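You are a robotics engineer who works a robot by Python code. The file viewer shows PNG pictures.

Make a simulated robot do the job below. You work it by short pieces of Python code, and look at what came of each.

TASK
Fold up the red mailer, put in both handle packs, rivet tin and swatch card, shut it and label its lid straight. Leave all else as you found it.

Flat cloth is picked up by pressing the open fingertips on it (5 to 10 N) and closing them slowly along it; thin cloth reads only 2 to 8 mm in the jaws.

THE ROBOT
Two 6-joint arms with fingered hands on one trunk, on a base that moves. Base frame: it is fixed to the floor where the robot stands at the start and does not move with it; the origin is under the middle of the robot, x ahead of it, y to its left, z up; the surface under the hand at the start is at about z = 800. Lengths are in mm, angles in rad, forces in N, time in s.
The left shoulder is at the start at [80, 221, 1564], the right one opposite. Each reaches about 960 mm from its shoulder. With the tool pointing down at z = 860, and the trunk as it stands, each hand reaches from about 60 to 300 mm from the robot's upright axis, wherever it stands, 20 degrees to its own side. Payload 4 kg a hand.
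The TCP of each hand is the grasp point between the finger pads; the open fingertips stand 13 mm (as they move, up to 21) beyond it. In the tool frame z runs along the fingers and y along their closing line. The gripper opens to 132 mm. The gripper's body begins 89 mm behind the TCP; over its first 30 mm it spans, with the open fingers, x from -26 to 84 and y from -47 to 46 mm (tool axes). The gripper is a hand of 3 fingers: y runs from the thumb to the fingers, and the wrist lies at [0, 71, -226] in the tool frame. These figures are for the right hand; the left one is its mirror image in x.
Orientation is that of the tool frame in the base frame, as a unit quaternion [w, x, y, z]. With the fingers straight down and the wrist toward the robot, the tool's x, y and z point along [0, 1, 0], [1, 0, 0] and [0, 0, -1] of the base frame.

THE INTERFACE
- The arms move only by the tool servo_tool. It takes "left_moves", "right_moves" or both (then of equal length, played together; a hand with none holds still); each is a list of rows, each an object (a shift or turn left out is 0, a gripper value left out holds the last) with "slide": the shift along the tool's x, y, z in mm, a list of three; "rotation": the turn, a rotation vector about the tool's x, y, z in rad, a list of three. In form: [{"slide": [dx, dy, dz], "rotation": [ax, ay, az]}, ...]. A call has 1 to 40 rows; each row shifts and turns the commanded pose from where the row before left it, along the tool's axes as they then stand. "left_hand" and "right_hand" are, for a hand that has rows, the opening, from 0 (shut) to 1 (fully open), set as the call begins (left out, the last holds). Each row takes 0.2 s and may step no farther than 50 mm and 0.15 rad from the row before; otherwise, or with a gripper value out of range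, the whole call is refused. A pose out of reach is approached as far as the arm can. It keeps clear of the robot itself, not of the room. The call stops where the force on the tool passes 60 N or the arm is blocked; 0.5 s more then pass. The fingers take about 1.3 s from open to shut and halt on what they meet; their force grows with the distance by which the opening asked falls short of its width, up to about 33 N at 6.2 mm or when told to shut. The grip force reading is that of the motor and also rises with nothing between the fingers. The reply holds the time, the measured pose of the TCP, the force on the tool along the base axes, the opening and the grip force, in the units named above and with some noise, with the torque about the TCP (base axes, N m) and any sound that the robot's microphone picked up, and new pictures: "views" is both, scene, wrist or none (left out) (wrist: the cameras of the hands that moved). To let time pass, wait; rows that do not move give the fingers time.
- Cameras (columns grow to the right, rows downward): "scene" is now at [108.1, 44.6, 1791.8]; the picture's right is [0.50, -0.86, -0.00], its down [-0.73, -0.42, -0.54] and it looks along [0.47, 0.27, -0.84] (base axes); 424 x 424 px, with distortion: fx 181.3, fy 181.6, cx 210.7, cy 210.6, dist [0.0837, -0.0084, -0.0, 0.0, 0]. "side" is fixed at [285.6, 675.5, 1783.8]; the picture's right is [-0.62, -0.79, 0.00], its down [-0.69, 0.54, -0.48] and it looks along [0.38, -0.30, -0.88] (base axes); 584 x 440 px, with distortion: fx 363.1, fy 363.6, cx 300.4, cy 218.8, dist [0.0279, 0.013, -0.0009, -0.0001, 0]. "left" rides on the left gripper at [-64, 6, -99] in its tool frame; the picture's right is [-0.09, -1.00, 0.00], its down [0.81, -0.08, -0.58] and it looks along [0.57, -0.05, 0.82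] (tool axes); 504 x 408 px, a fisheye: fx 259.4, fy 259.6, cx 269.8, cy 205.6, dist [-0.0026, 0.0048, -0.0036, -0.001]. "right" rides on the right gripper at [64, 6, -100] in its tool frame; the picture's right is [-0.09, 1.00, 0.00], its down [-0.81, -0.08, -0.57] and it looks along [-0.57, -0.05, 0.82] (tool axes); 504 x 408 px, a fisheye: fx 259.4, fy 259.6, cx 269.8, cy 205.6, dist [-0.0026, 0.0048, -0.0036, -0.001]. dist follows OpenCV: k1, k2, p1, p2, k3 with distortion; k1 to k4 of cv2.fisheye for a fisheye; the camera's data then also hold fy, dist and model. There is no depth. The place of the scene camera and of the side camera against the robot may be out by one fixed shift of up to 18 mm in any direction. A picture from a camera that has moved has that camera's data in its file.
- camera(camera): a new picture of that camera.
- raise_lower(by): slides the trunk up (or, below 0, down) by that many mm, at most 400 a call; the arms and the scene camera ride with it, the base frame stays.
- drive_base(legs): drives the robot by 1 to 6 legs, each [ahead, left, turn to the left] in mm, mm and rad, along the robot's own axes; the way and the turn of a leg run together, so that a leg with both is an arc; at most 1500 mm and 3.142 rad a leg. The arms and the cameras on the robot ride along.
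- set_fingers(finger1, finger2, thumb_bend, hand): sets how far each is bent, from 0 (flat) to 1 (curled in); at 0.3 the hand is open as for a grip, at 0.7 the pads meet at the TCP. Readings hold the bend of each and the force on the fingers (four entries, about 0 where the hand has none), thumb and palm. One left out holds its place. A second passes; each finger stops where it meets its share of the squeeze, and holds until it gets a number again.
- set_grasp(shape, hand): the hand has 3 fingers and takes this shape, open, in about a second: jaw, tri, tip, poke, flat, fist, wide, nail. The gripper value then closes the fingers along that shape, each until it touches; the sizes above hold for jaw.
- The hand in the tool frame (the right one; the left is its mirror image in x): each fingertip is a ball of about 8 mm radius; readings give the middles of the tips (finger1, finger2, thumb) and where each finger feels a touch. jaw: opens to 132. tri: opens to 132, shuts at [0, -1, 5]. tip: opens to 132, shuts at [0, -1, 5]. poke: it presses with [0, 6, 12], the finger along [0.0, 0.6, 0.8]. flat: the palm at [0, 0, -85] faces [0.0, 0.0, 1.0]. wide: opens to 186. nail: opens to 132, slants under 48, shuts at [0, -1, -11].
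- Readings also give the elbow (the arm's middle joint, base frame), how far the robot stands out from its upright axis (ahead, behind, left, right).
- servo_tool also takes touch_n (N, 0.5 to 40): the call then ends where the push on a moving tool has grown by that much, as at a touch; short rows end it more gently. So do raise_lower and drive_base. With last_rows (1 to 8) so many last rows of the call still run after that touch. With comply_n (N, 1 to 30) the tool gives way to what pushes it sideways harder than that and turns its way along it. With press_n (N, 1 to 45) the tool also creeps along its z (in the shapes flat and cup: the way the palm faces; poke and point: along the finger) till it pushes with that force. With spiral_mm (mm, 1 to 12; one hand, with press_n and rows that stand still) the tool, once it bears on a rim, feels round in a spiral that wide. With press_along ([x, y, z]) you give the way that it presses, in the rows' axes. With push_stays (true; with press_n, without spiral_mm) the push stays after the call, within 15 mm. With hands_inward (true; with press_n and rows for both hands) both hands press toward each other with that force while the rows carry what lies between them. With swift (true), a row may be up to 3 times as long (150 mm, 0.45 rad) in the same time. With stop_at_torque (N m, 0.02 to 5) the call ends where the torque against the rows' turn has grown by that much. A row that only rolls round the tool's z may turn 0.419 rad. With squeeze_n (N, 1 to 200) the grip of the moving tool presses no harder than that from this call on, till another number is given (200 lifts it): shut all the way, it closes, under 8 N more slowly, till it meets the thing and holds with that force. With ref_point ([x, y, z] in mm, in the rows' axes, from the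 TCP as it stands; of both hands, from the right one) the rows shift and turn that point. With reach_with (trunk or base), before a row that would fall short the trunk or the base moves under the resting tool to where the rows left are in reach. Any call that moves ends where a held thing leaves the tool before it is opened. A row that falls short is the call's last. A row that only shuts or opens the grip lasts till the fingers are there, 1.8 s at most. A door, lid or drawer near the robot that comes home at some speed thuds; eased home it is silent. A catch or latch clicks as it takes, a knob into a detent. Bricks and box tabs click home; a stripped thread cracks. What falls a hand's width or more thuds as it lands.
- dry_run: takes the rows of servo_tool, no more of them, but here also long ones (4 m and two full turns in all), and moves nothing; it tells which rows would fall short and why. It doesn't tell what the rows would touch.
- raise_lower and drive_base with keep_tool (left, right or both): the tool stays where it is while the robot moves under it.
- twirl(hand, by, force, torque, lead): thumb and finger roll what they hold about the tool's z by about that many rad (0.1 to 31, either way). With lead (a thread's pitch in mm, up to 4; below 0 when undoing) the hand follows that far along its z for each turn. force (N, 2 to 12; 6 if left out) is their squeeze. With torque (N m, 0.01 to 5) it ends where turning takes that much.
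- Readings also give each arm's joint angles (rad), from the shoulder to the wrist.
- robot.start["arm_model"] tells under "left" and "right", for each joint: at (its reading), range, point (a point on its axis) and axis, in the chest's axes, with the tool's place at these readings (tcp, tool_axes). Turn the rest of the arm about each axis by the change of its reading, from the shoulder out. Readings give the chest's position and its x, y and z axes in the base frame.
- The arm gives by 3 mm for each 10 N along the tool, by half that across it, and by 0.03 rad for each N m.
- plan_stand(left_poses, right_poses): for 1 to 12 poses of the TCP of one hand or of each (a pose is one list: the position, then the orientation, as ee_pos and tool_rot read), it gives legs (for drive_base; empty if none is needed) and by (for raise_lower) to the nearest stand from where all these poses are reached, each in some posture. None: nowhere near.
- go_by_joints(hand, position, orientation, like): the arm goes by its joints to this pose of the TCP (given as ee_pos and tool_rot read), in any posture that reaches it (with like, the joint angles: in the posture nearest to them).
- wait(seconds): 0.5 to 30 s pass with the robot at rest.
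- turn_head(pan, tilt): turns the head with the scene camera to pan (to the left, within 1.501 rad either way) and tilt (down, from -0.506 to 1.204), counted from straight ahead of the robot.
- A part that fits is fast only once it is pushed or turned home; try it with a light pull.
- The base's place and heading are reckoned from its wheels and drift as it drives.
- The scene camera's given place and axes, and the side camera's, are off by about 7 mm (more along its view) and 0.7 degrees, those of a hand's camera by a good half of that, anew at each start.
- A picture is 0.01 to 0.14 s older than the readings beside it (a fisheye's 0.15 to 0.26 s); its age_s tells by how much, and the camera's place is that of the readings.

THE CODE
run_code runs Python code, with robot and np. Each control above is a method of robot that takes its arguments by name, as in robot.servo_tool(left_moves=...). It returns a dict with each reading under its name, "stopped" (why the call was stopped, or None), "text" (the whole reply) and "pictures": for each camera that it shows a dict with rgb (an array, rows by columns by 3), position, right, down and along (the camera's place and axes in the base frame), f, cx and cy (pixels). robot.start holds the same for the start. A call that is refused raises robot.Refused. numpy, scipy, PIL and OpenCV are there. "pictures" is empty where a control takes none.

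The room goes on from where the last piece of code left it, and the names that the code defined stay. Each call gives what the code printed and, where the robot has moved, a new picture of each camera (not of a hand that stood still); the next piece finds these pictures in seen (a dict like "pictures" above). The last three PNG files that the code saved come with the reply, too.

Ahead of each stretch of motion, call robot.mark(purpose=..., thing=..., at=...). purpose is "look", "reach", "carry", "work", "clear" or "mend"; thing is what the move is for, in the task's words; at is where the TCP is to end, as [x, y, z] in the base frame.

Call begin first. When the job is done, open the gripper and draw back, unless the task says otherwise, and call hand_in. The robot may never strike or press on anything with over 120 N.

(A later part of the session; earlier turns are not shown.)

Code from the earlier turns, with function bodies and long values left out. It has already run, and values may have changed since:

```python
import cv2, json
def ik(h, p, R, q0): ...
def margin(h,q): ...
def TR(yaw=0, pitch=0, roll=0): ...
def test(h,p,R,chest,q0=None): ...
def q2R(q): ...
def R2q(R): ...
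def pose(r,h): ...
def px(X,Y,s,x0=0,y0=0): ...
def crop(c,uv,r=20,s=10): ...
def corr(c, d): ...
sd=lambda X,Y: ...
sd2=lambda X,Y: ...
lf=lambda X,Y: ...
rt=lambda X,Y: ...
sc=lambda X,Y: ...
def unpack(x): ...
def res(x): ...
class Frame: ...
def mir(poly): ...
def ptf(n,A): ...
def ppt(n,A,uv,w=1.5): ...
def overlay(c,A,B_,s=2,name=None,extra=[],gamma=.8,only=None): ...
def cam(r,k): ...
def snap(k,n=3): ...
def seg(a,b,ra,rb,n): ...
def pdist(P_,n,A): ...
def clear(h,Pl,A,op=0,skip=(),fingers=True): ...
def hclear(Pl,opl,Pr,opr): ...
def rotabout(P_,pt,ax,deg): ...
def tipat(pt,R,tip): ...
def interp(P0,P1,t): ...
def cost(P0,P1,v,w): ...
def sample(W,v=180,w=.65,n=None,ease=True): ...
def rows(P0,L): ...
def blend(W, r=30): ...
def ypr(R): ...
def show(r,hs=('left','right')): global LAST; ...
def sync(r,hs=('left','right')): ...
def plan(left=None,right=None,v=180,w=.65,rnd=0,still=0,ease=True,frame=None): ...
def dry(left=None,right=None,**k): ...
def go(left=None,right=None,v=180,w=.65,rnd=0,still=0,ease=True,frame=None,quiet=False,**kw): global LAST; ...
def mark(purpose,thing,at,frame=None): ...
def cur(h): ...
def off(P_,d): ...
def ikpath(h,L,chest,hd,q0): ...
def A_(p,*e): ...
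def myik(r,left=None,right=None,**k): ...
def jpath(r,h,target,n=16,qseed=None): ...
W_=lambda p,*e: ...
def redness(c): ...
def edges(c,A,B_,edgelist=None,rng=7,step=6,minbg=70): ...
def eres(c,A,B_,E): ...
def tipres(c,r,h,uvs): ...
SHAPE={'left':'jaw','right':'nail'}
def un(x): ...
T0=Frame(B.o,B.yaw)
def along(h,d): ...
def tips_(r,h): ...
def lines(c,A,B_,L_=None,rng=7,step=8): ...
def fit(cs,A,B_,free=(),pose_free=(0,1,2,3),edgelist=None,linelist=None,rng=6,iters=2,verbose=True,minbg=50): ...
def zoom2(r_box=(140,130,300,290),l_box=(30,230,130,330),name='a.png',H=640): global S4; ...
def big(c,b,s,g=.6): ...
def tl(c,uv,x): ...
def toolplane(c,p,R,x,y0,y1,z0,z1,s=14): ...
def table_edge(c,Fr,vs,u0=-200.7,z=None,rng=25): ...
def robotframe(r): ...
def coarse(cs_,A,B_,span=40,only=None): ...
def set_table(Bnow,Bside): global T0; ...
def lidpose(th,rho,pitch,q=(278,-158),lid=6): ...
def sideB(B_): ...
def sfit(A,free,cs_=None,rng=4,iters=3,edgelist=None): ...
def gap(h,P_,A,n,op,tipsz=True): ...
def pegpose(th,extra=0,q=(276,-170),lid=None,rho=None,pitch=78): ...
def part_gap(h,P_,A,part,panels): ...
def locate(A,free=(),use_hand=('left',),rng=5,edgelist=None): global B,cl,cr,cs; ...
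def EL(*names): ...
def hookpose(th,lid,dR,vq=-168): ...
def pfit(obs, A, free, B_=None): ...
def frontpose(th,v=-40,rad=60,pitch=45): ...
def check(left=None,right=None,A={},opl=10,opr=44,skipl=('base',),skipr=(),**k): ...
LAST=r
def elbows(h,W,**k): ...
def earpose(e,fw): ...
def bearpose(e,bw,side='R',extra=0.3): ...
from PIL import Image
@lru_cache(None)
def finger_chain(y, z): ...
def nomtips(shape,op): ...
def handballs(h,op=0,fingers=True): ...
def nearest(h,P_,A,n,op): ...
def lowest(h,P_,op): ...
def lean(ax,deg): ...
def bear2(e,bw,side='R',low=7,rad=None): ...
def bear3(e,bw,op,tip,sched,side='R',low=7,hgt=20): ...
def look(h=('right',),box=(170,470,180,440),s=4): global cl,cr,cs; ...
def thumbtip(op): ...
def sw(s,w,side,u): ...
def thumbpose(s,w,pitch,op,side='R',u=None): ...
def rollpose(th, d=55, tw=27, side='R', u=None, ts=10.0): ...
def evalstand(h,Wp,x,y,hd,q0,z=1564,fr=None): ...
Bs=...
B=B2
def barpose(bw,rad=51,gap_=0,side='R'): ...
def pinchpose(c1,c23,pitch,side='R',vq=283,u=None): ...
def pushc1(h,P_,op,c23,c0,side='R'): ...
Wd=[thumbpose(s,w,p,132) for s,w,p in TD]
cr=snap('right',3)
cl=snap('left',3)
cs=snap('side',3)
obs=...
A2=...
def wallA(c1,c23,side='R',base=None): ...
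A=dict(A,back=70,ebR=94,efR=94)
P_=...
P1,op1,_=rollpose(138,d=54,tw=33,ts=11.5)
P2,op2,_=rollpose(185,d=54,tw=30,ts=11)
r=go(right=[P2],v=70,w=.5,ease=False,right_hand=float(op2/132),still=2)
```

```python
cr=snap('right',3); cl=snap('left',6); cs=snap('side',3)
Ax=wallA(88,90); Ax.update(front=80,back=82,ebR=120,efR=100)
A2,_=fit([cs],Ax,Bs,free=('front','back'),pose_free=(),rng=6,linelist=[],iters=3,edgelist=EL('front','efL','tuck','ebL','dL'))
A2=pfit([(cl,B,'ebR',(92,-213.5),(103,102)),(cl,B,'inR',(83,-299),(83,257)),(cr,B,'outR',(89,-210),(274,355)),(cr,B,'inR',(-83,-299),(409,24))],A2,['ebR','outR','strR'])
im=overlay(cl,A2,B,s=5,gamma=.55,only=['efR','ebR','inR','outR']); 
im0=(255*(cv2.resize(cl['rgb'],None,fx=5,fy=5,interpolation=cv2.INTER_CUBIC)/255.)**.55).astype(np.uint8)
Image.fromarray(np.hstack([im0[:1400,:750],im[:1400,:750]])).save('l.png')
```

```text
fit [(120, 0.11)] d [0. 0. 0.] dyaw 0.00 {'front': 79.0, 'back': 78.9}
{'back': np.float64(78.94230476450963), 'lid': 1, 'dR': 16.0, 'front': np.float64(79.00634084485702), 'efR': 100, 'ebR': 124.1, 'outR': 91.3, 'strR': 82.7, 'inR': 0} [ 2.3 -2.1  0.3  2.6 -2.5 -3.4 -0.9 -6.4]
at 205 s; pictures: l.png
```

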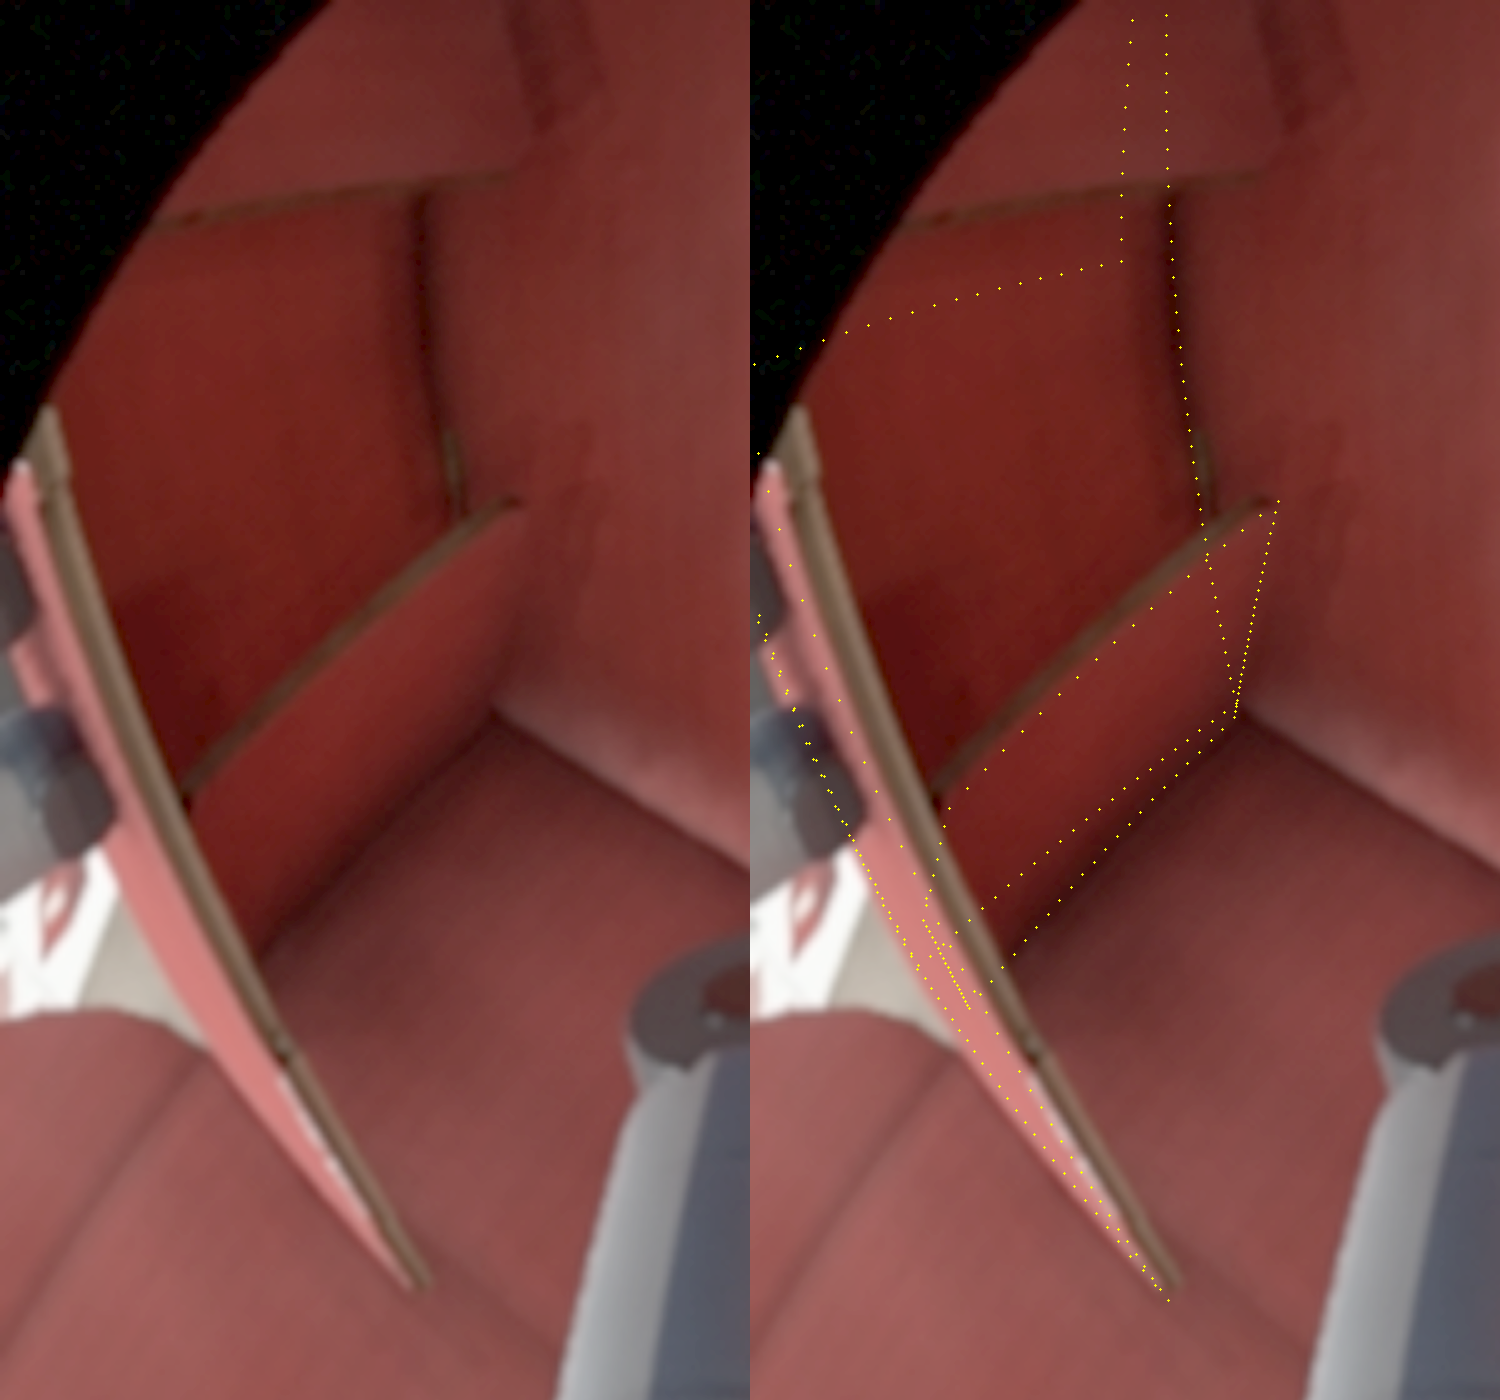

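```python
def earlook():
    global cl,cr,cs
    cl=snap('left',4); cr=snap('right',2); cs=snap('side',2)
    a=(255*(cv2.resize(cl['rgb'],None,fx=3,fy=3,interpolation=cv2.INTER_CUBIC)/255.)**.55).astype(np.uint8)[:900,:600]
    b=(255*(cv2.resize(cr['rgb'],None,fx=2.206,fy=2.206,interpolation=cv2.INTER_CUBIC)/255.)**.7).astype(np.uint8)[:900]
    Image.fromarray(np.hstack([a,b])).save('h.png')
    Image.fromarray(cs['rgb'][230:400,280:450]).resize((850,850),Image.LANCZOS).save('s.png')
P0=cur('right')
mark('mend','red mailer: draw the right ears out under the inner wall',off(P0,(0,-28,0))[0])
r=go(right=[off(P0,(0,-28,0))],v=25,press_n=10,press_along=along('right',(0,0,-1)),still=2)
print(r['text'][:200]); print(r['right_touch'],tips_(r,'right')); earlook()
```

```text
t 207.0 stopped: None {}
left uvw [22.8 45.5 20. ] ypr [-79.   22.5  11.1] cmd-meas [-0.3 -1.6  1.1] F [-5.3 -1.6 28.7] op 9.2 gf 0.1 ff [0.0, 0.1, 0.0, 0.0, 28.5, 0.0]
right uvw [  -7.1 -133.7   60.8] ypr [89.7 37.6  0.1] cmd-meas [-0.9 -1.   0.8] F [1.  1.7 6.2] op 88.2 gf 4.6 ff [3.0, 3.5, 0.1, 0.0, 0.1, 0.0]
time_s: 207.0
left_ee_pos: [403.7, 550.8, 822.3]
left_tool_rot: [0.192, 0.976, 0.04, 0.099]
left_ft_force: [-5.5, -0.8, 28.7]
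left_mean force: [-4.26, -0.48, 27.56]
left_still pressing with: 26
left_t
[[12.4, 47.4, 10.2], [-12.4, 47.5, 10.6], None] [[ -18.9  -90.    88.2]
 [   5.1  -89.8   87.7]
 [  -7.1 -171.7   25.3]]
at 208 s; pictures: scene, right, side, h.png, s.png
```

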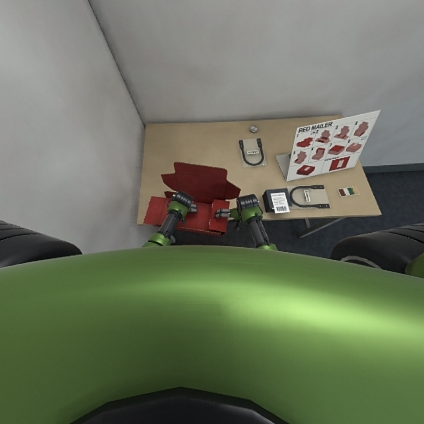

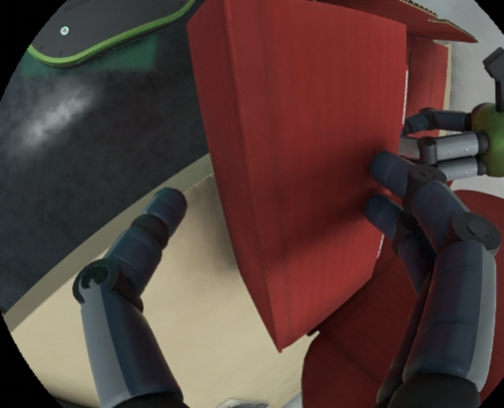

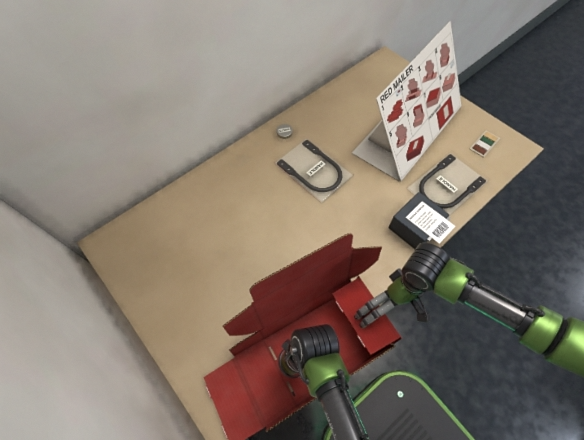

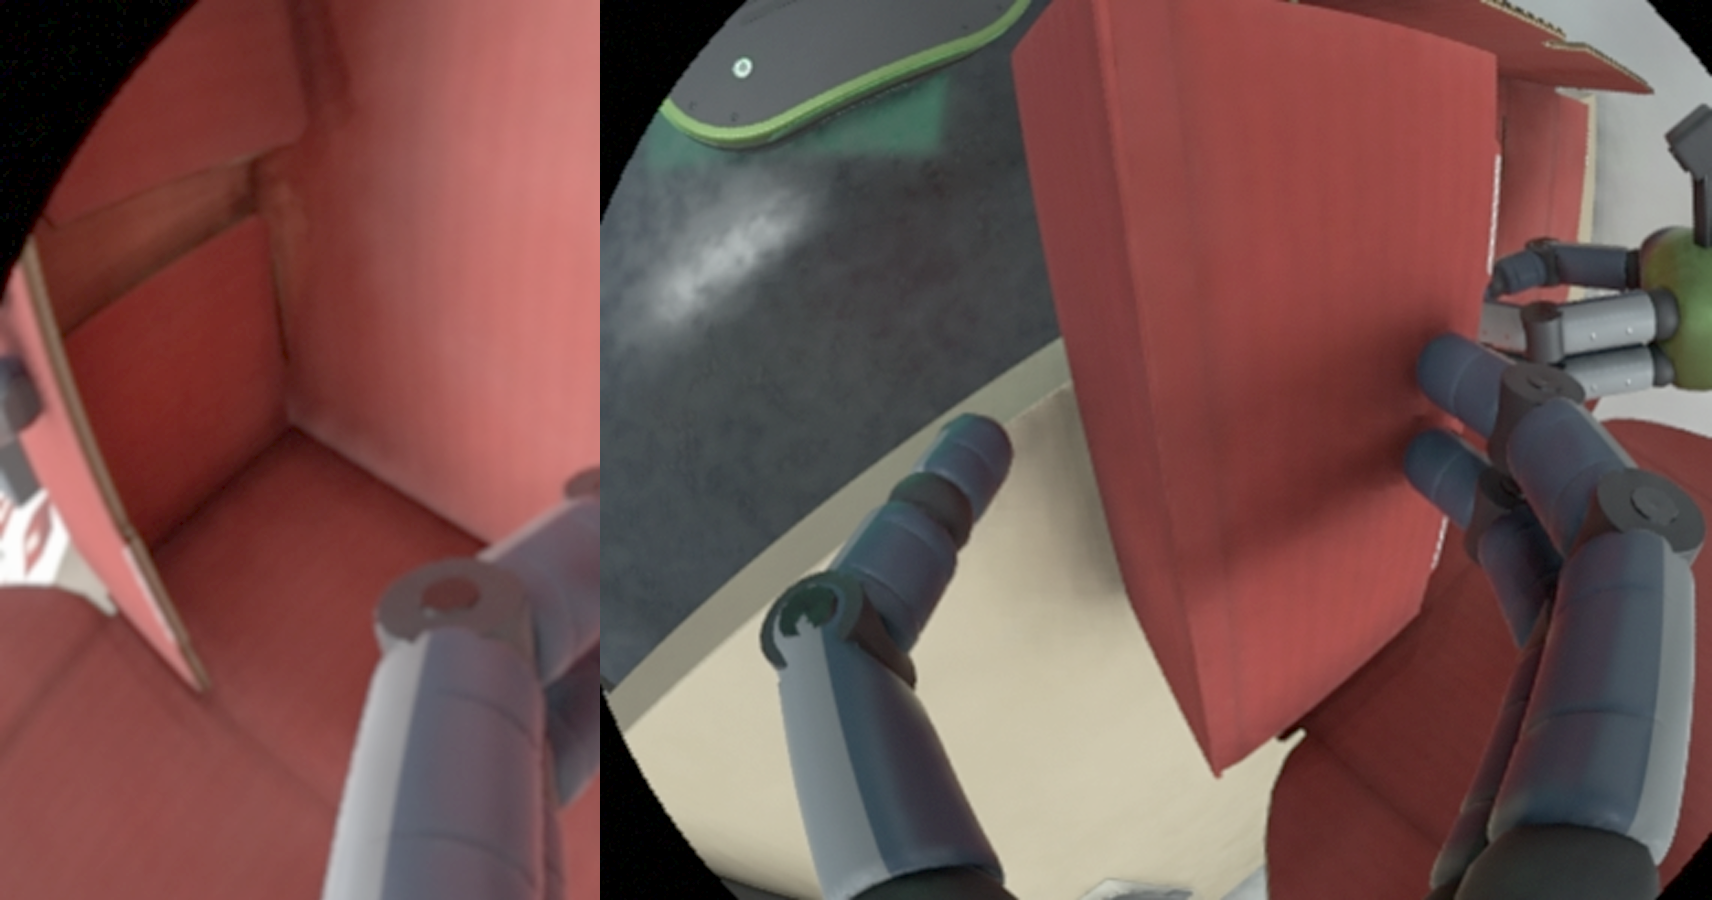

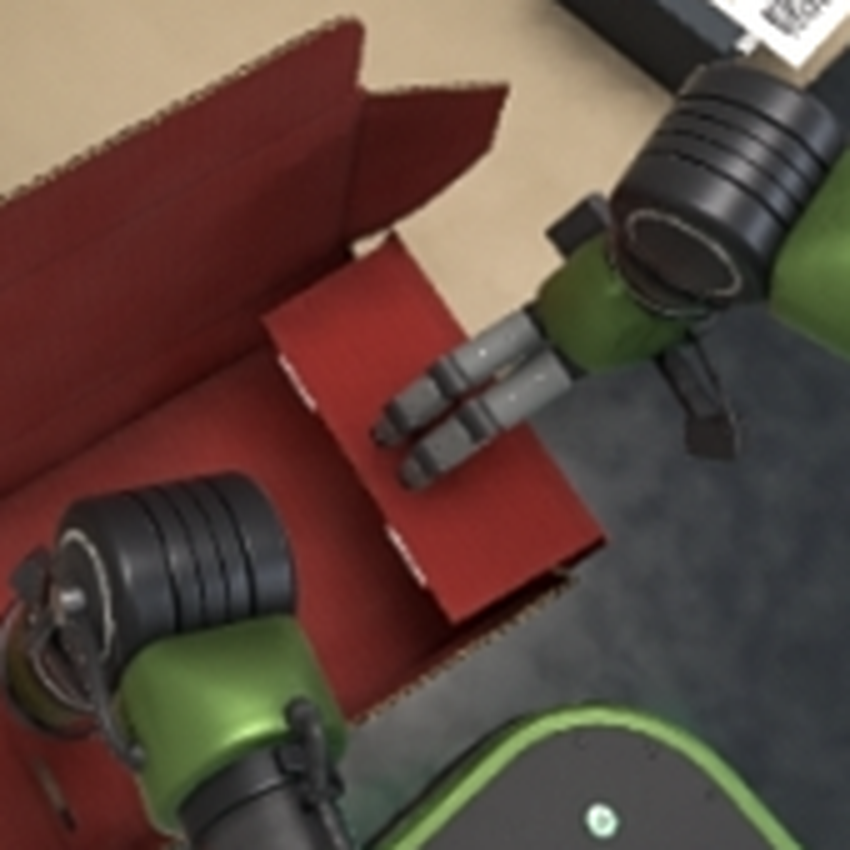

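```python
sync(LAST,['right']); P0=cur('right')
mark('work','red mailer: roll the right inner wall down',off(P0,(0,0,-5))[0])
r=go(right=[P0],press_n=20,press_along=along('right',(0,0,-1)),squeeze_n=200,still=6)
print(r['right_touch'],tips_(r,'right'),r['right_mean force']); earlook()
```

```text
t 210.2 stopped: None {}
left uvw [22.8 45.  20.1] ypr [-79.1  22.6  11. ] cmd-meas [-0.3 -1.1  1. ] F [-2.4 -1.8 25.3] op 10.7 gf 0.1 ff [0.0, 0.1, 0.1, 0.0, 24.4, 0.0]
right uvw [  -5.1 -133.9   55. ] ypr [90.2 38.6 -0.3] cmd-meas [-2.1  0.2  5.8] F [-1.2 -0.2 16.8] op 90.3 gf 5.2 ff [7.7, 8.3, 0.1, 0.0, 0.1, 0.1]
[[12.7, 52.5, 9.3], [-11.1, 51.8, 9.0], None] [[ -17.1  -87.6   85.4]
 [   6.7  -88.9   87. ]
 [  -4.6 -171.3   18.8]] [-0.59, 0.09, 13.32]
at 211 s; pictures: scene, right, side, h.png, s.png
```

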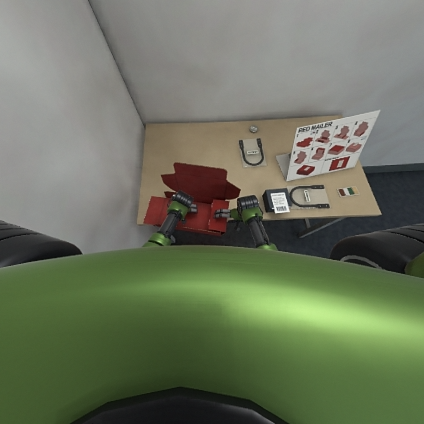

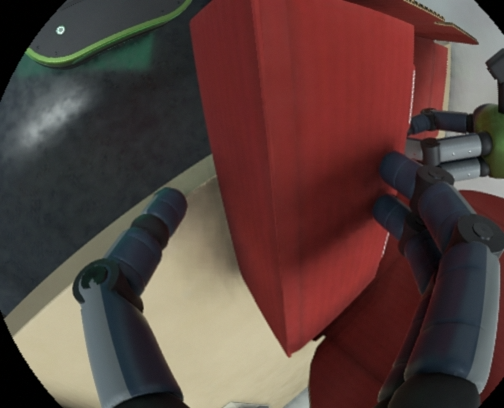

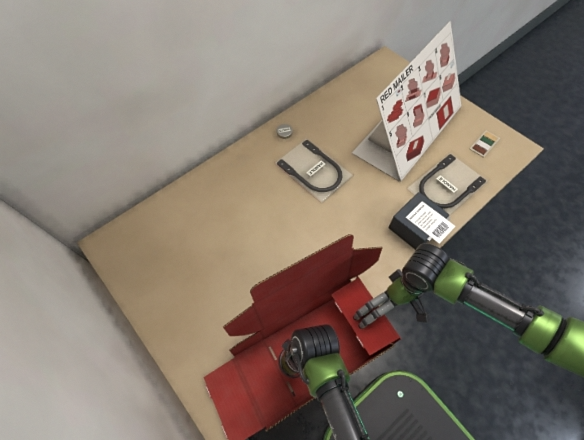

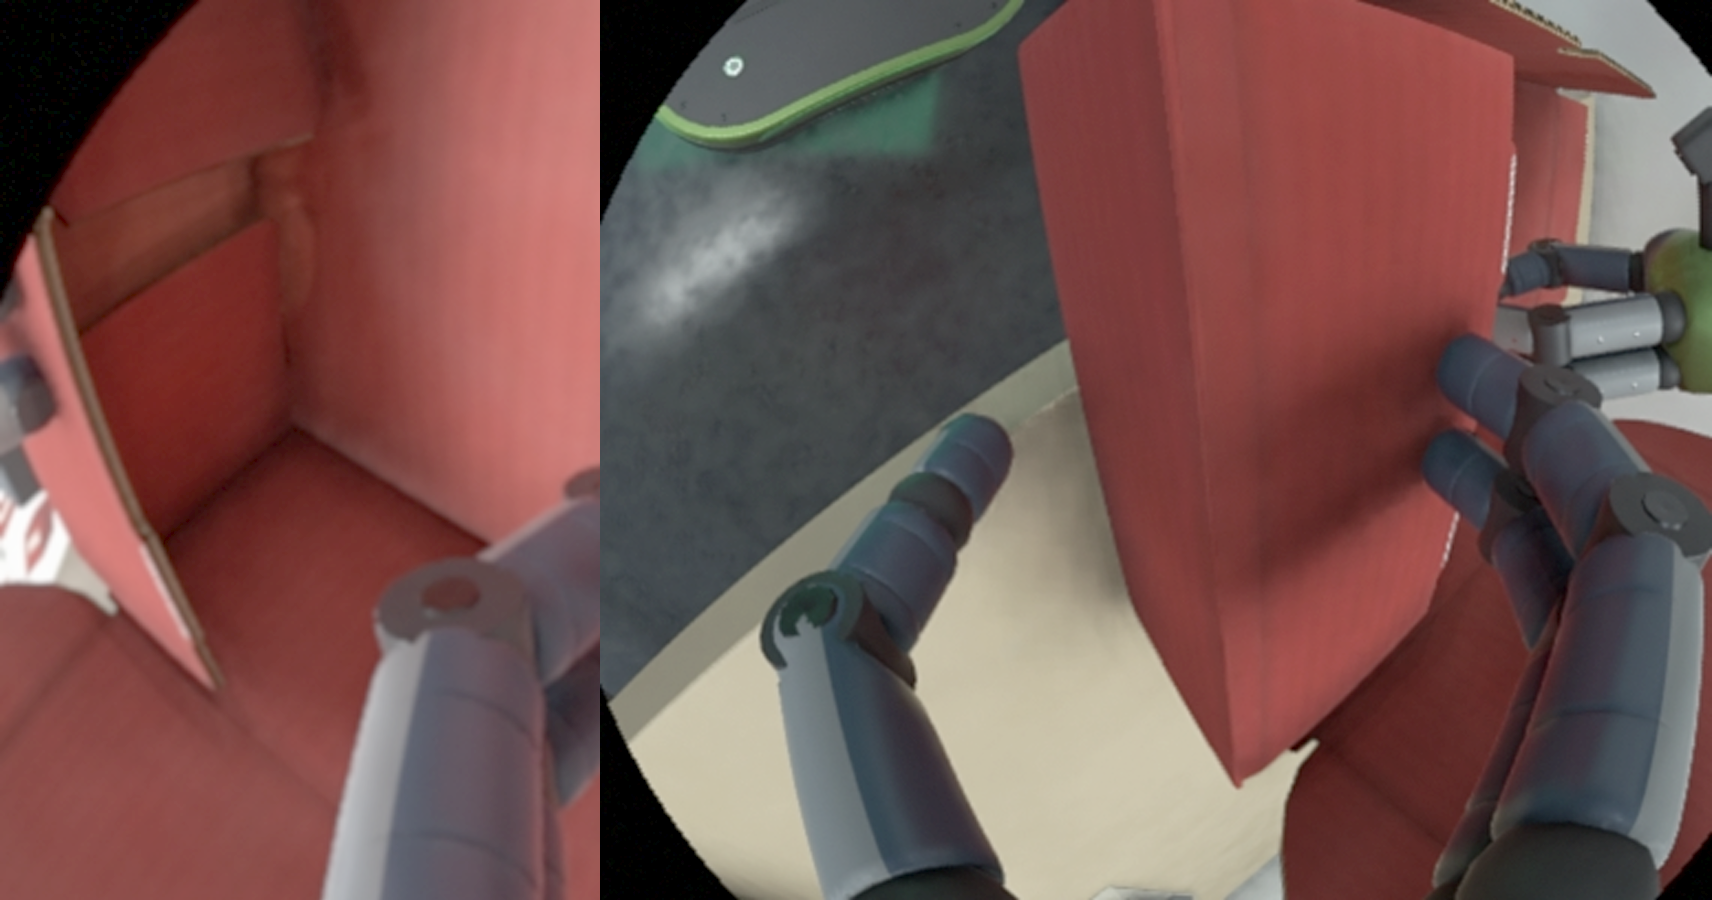

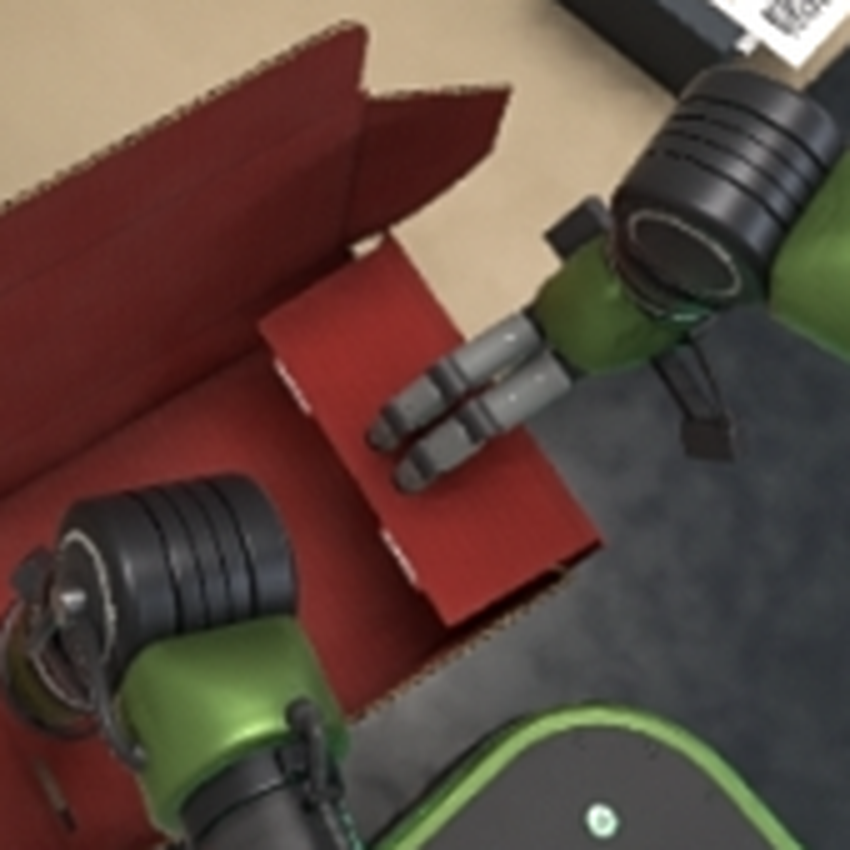

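```python
sync(LAST,['right']); P0=cur('right')
r=go(right=[off(P0,(0,22,0))],v=22,press_n=20,press_along=along('right',(0,0,-1)),still=2)
print(r['right_touch'],tips_(r,'right'),r['right_mean force']); earlook()
```

```text
t 215.2 stopped: None {}
left uvw [22.8 45.2 20.5] ypr [-79.1  22.2  11.1] cmd-meas [-0.3 -1.3  0.6] F [-2.3  0.2 27. ] op 9.2 gf 0.1 ff [0.0, 0.0, 0.0, 0.0, 27.1, 0.0]
right uvw [  -6.7 -116.    51.2] ypr [90.  39.  -0.4] cmd-meas [1.6 4.1 3.8] F [ 0.4 -8.9 18.2] op 86.1 gf 5.2 ff [8.1, 9.0, 0.1, 0.0, 0.0, 0.0]
[[12.9, 47.5, 8.7], [-10.5, 47.0, 7.7], None] [[ -18.2  -74.3   80.2]
 [   5.9  -75.5   79.1]
 [  -6.3 -153.1   14.7]] [-2.03, -9.33, 18.9]
at 216 s; pictures: scene, right, side, h.png, s.png
```

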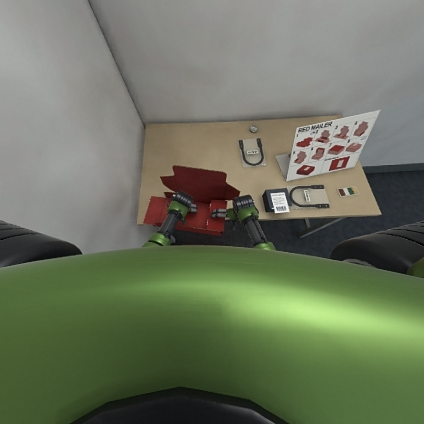

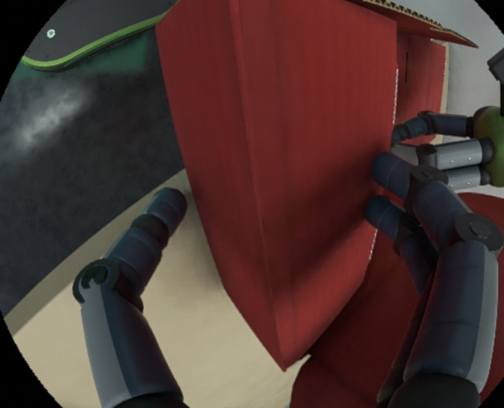

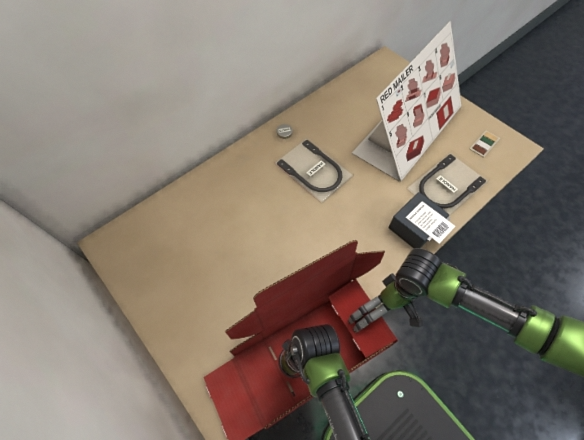

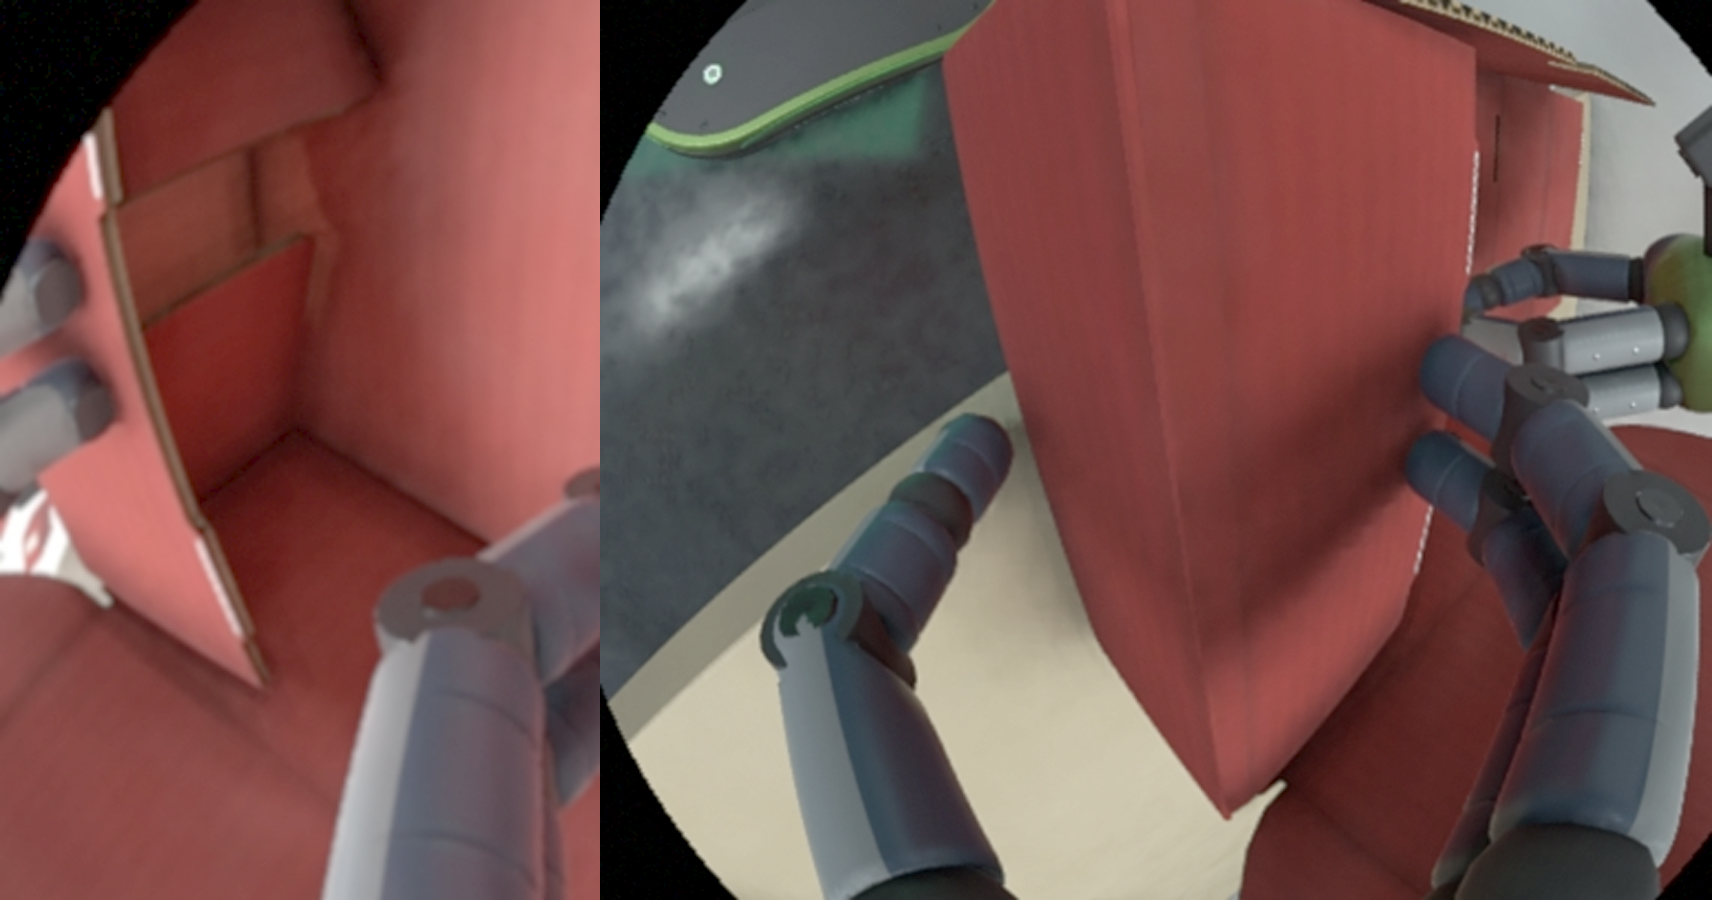

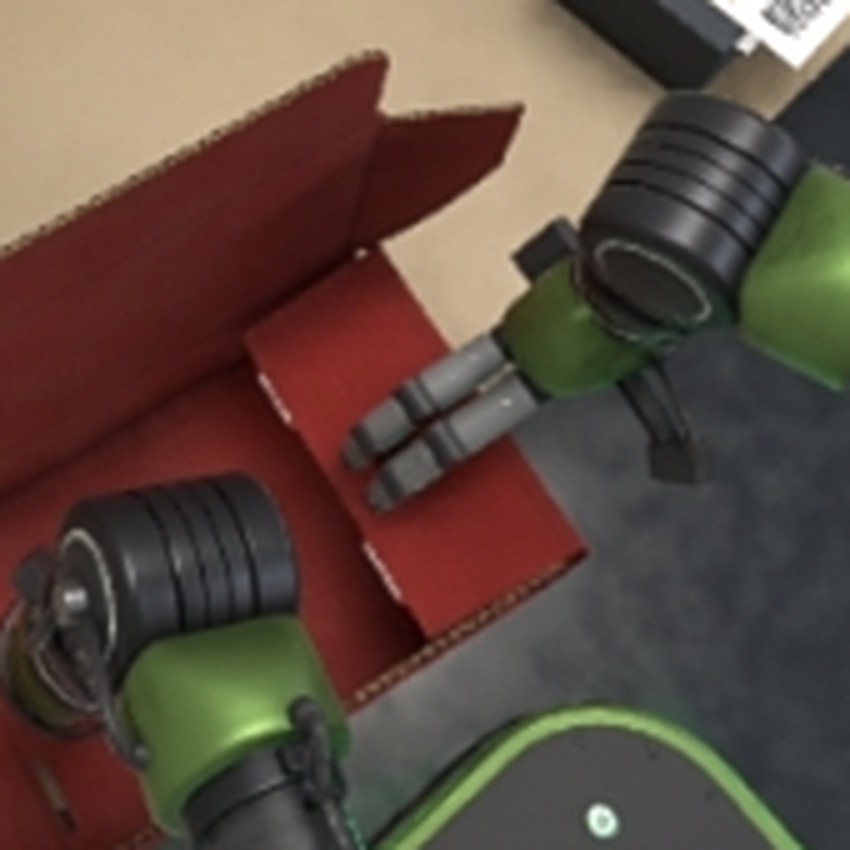

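```python
def meas(obs,A0,free):
    A2,_=fit([cs],A0,Bs,free=('front','back'),pose_free=(),rng=6,linelist=[],iters=3,edgelist=EL('front','efL','tuck','ebL','dL'),verbose=False)
    return pfit(obs,A2,free)
Ax=wallA(82,105); Ax.update(front=90,back=89,ebR=105,efR=120)
A2=meas([(cl,B,'ebR',(92,-213.5),(310/3,236/3)),(cl,B,'efR',(-92,-213.5),(381/3,76/3)),(cl,B,'inR',(83,-299),(265/3,686/3)),(cr,B,'outR',(89,-210),(283,371)),(cr,B,'inR',(-83,-299),(396,21)),(cr,B,'inR',(83,-299),(363,281))],Ax,['ebR','efR','outR','strR','inR'])
im=overlay(cl,A2,B,s=4,gamma=.55,only=['efR','ebR','inR','outR']); im2=overlay(cr,A2,B,s=2.5,gamma=.7,only=['efR','ebR','inR','outR','strR'])
Image.fromarray(np.hstack([im[:1020,:650],im2[:1020,300:1200]])).save('l.png')
```

```text
{'back': np.float64(88.0588374570762), 'lid': 1, 'dR': 16.0, 'front': np.float64(95.08942633259977), 'efR': 128.2, 'ebR': 113.6, 'outR': 82.8, 'strR': 58.7, 'inR': 47.9} [ 1.4 -1.5  3.   3.  -0.2 -0.  -0.  -0.  -0.1 -3.3  0.8 -0.8]
at 216 s; pictures: l.png
```

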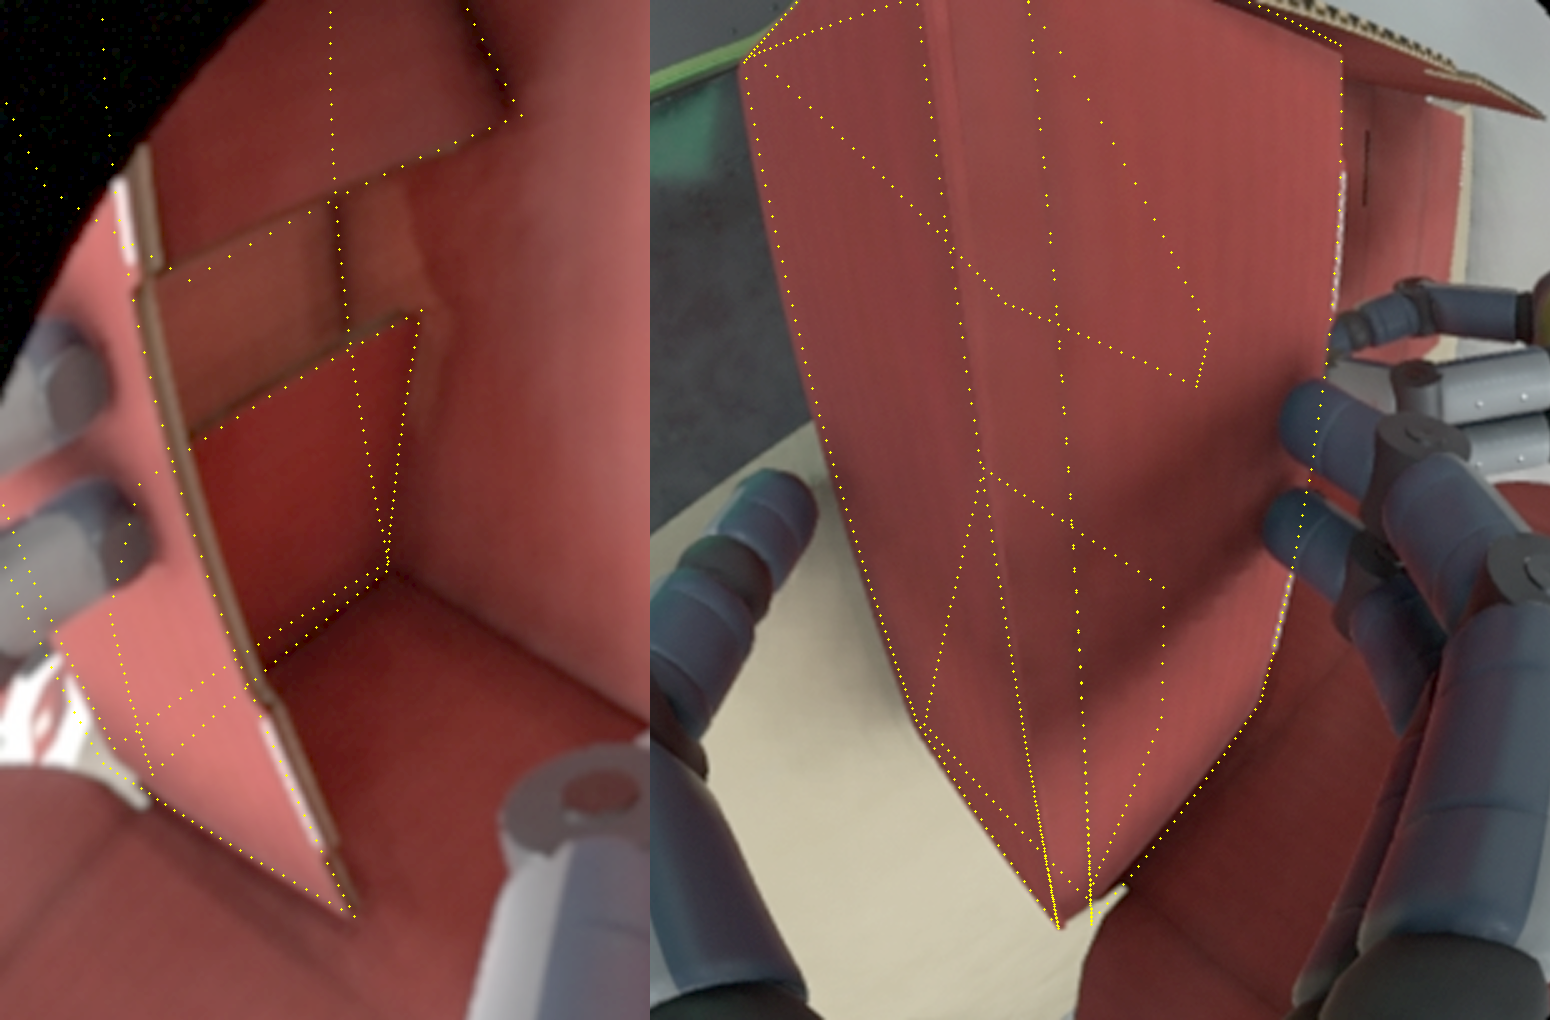

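```python
A=wallA(83,106); A.update(front=94,back=88.5,ebR=114,efR=128,lid=1,dL=0,efL=0,ebL=0)
SHAPE['left']='jaw'; OPL=10
TIPC=np.array([0,0,5.])
def learpose(n,e,sched,A0=None):
    A2=dict(A0 or A); A2[n]=e; sg=1 if n[1]=='b' else -1
    yaw,rho,pit,rad,hgt=[np.interp(e,sched[0],s) for s in sched[1:]]
    R=lean((0,1,0),rho)@TR(-yaw,pit)
    for back in np.arange(60,0,-.5):
        P_=tipat(ppt(n,A2,(sg*(90+hgt),129+rad),1.5-back),R,TIPC)
        if nearest('left',P_,A2,n,OPL)[0]<0: break
    return P_,A2
SB=([0,30,60,90,130,170],[92,88,80,74,64,50],[14,14,12,4,-4,-6],[38,42,44,44,40,36],[68,68,68,66,62,60],[26,26,26,28,32,34])
WB=[]
for e in (0,15,30,45,60,75,90,110,130,150,170):
    P_,Ae=learpose('ebL',e,SB); WB.append(P_)
    print(e,P_[0].round(0),ypr(P_[1]).round(0),nearest('left',P_,Ae,'ebL',OPL)[1:],lowest('left',P_,OPL),clear('left',P_,Ae,OPL,skip=('ebL','base','outL','strL','inL')))
app=[off(cur('left'),(0,10,16)),A_((30,150,42),-88,27,5),A_((55,238,36),-90,29,0),A_((108,243,32),-92,30,-4),A_((124,222,32),-94,33,-10),off(WB[0],(5,2,0))]
check(left=app,A=A,opl=OPL,opr=86,skipl=('base',),rnd=20,v=100)
myik(LAST,left=app+WB,v=150); print(elbows('left',app+WB,v=150)[::2]); print(dry(left=app+WB,v=150).split('\n')[0])
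print([round(T0.l(B.w(p[0]+p[1]@np.array([0,71,-226])))[1]) for p in app+WB[:3]])
```

```text
0 [111. 200.  31.] [-81.  37. -18.] ('f2d', array([126., 187.,  -7.])) (10.9, 'thd') [(30, 'f2p', 'dL'), (49, 'f2m', 'back')]
15 [ 94. 203.  31.] [-79.  39. -18.] ('f2d', array([127., 190.,  -7.])) (11.1, 'thd') [(28, 'f2p', 'dL'), (38, 'wrist', 'wallL')]
30 [ 77. 202.  32.] [-76.  40. -18.] ('f2d', array([127., 193.,  -7.])) (11.2, 'thd') [(27, 'wrist', 'wallL'), (30, 'f2p', 'dL')]
45 [ 59. 196.  32.] [-73.  40. -17.] ('f2d', array([127., 196.,  -7.])) (11.6, 'thd') [(24, 'wrist', 'wallL'), (30, 'f1p', 'dL')]
60 [ 43. 186.  32.] [-69.  41. -16.] ('f2d', array([127., 199.,  -7.])) (12.0, 'thd') [(26, 'wrist', 'wallL'), (31, 'f1p', 'dL')]
75 [ 32. 171.  34.] [-70.  42. -10.] ('f2d', array([127., 201.,  -7.])) (13.1, 'thd') [(35, 'f1p', 'dL'), (35, 'wrist', 'wallL')]
90 [ 24. 153.  35.] [-70.  43.  -5.] ('f2d', array([127., 204.,  -7.])) (14.1, 'thd') [(36, 'cam', 'efL'), (41, 'f1p', 'dL')]
110 [ 23. 128.  37.] [-69.  42.   0.] ('f2m', array([147., 206.,  -9.])) (16.2, 'thd') [(28, 'cam', 'efL'), (37, 'cam', 'front')]
130 [ 28. 108.  39.] [-67.  42.   5.] ('f1d', array([132., 182.,  -7.])) (18.2, 'thd') [(23, 'cam', 'front'), (24, 'cam', 'efL')]
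150 [39. 90. 40.] [-61.  41.   6.] ('f1d', array([133., 184.,  -7.])) (19.1, 'thd') [(26, 'f1d', 'back'), (27, 'cam', 'front')]
170 [55. 76. 40.] [-54.  40.   6.] ('f1d', array([134., 187.,  -7.])) (19.8, 'thd') [(9, 'f1d', 'back'), (13, 'f1m', 'lid')]
L [(29, 'cam', 'front'), (23, 'thd', 'outL'), (19, 'cam', 'dL'), (19, 'thd', 'outL'), (16, 'thd', 'inL'), (0, 'f1m', 'ebL'), (1, 'f2m', 'ebL'), (6, 'f2d', 'ebL')]
hands (72, 'f2p', 'f2d')
left 0.72/5 0.71/5 0.73/5 0.74/5 0.76/5 0.76/5 0.77/5 0.78/5 0.79/5 0.80/5 0.82/5 0.80/3 0.60/3 -9.00/3 -9.00/3 -9.00/3 -9.00/3 [0.17, 0.74, 0.0, 0.18, -0.11, -1.14, -1.87]
left 0.70/5 0.72/5 0.75/5 0.76/5 0.78/5 0.79/5 0.81/5 0.82/3 0.48/3 -9.00/3 -9.00/3 -9.00/3 -9.00/3 0.48/3 0.67/5 0.71/5 0.76/5 0.79/5 0.78/5 0.77/5 [-0.08, -0.04, 0.0, 1.33, -0.05, -1.23, -0.93]
[[93, 214, -376], [106, 217, -375], [142, 226, -370], [195, 247, -356], [298, 269, -299], [312, 259, -290], [299, 269, -298], [208, 253, -351], [115, 225, -374], [97, 219, -376]]
left hand would fall short: row 10, 11, 12 (row 10: the arm is stretched; short by 18.0 mm and 0.087 rad; another posture of the arm reaches the last pose; with reach_with the robot looks for a place from which the rows are in reach)
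[99, 213, 299, 293, 272, 276, 275, 289, 300]
at 218 s; pictures: scene, side
```

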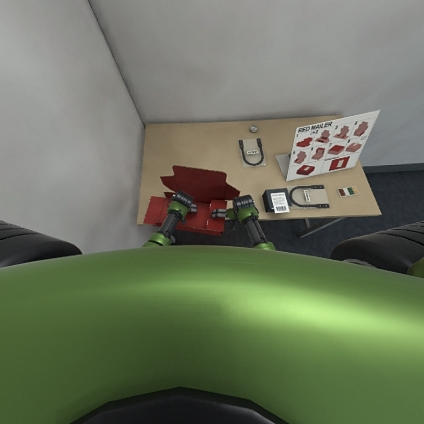

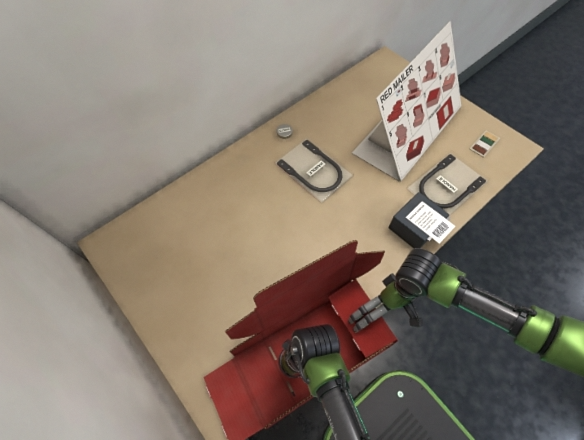

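```python
SB=([0,30,60,90,130,170],[80,80,78,74,64,50],[0,2,2,0,-4,-6],[36,40,44,44,40,36],[66,68,68,66,62,60],[26,26,26,28,32,34])
WB=[]
for e in (0,15,30,45,60,75,90,110,130,150,170):
    P_,Ae=learpose('ebL',e,SB); WB.append(P_)
    print(e,P_[0].round(0),ypr(P_[1]).round(0),nearest('left',P_,Ae,'ebL',OPL)[1:],lowest('left',P_,OPL),clear('left',P_,Ae,OPL,skip=('ebL','base','outL','strL','inL')))
app=[off(cur('left'),(0,10,16)),A_((30,150,40),-82,27,5),A_((58,250,32),-78,30,0),A_((116,252,28),-78,31,0),A_((128,226,30),-79,34,0),off(WB[0],(6,2,0))]
check(left=app,A=A,opl=OPL,opr=86,skipl=('base',),rnd=15,v=100)
myik(LAST,left=app+WB,v=150); print(dry(left=app+WB,v=150).split('\n')[0])
print([round(T0.l(B.w(p[0]+p[1]@np.array([0,71,-226])))[1]) for p in app+WB[:3]])
```

```text
0 [112. 198.  31.] [-80.  36.  -0.] ('f2m', array([160., 183.,  -9.])) (11.1, 'thd') [(23, 'f2p', 'dL'), (43, 'f2m', 'back')]
15 [ 96. 203.  31.] [-79.  38.  -1.] ('f2m', array([160., 189.,  -9.])) (11.2, 'thd') [(26, 'f2p', 'dL'), (34, 'wrist', 'wallL')]
30 [ 77. 203.  32.] [-78.  40.  -3.] ('f2m', array([143., 192.,  -9.])) (11.3, 'thd') [(23, 'wrist', 'wallL'), (30, 'f1p', 'dL')]
45 [ 59. 198.  32.] [-77.  42.  -3.] ('f2m', array([144., 197.,  -9.])) (11.4, 'thd') [(18, 'wrist', 'wallL'), (31, 'f1p', 'dL')]
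60 [ 43. 187.  32.] [-76.  44.  -3.] ('f2d', array([125., 200.,  -7.])) (11.4, 'thd') [(17, 'wrist', 'wallL'), (36, 'f1p', 'dL')]
75 [ 31. 172.  34.] [-75.  44.  -1.] ('f2d', array([126., 202.,  -7.])) (12.7, 'thd') [(29, 'wrist', 'wallL'), (41, 'f1p', 'dL')]
90 [ 24. 153.  35.] [-74.  44.   0.] ('f2d', array([127., 204.,  -7.])) (13.9, 'thd') [(28, 'cam', 'efL'), (45, 'f1d', 'back')]
110 [ 23. 128.  37.] [-71.  43.   3.] ('f2d', array([128., 205.,  -7.])) (16.1, 'thd') [(24, 'cam', 'efL'), (34, 'cam', 'front')]
130 [ 28. 108.  39.] [-67.  42.   5.] ('f1d', array([132., 182.,  -7.])) (18.2, 'thd') [(23, 'cam', 'front'), (24, 'cam', 'efL')]
150 [39. 90. 40.] [-61.  41.   6.] ('f1d', array([133., 184.,  -7.])) (19.1, 'thd') [(26, 'f1d', 'back'), (27, 'cam', 'front')]
170 [55. 76. 40.] [-54.  40.   6.] ('f1d', array([134., 187.,  -7.])) (19.8, 'thd') [(9, 'f1d', 'back'), (13, 'f1m', 'lid')]
L [(29, 'cam', 'front'), (22, 'thd', 'outL'), (18, 'thd', 'outL'), (16, 'thd', 'outL'), (13, 'thd', 'inL'), (10, 'thd', 'inL'), (9, 'f2m', 'ebL'), (14, 'f2m', 'ebL'), (5, 'f2m', 'ebL')]
hands (72, 'f2p', 'f2d')
left 0.72/5 0.71/5 0.72/5 0.73/5 0.74/5 0.75/5 0.75/5 0.76/5 0.77/5 0.78/5 0.79/5 0.82/5 0.77/3 0.62/3 0.45/3 0.41/3 0.51/3 0.56/3 [0.19, 0.48, 0.0, 0.59, -0.08, -1.07, -1.7]
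left 0.71/5 0.72/5 0.73/5 0.75/5 0.75/5 0.77/5 0.79/5 0.81/5 0.73/3 0.46/3 0.40/3 0.60/3 0.71/3 0.79/5 0.76/5 0.76/5 0.78/5 0.79/5 0.78/5 0.77/5 [-0.08, -0.04, 0.0, 1.33, -0.05, -1.23, -0.93]
every row is in reach
[99, 212, 316, 310, 294, 278, 277, 293, 304]
at 220 s; pictures: scene, side
```

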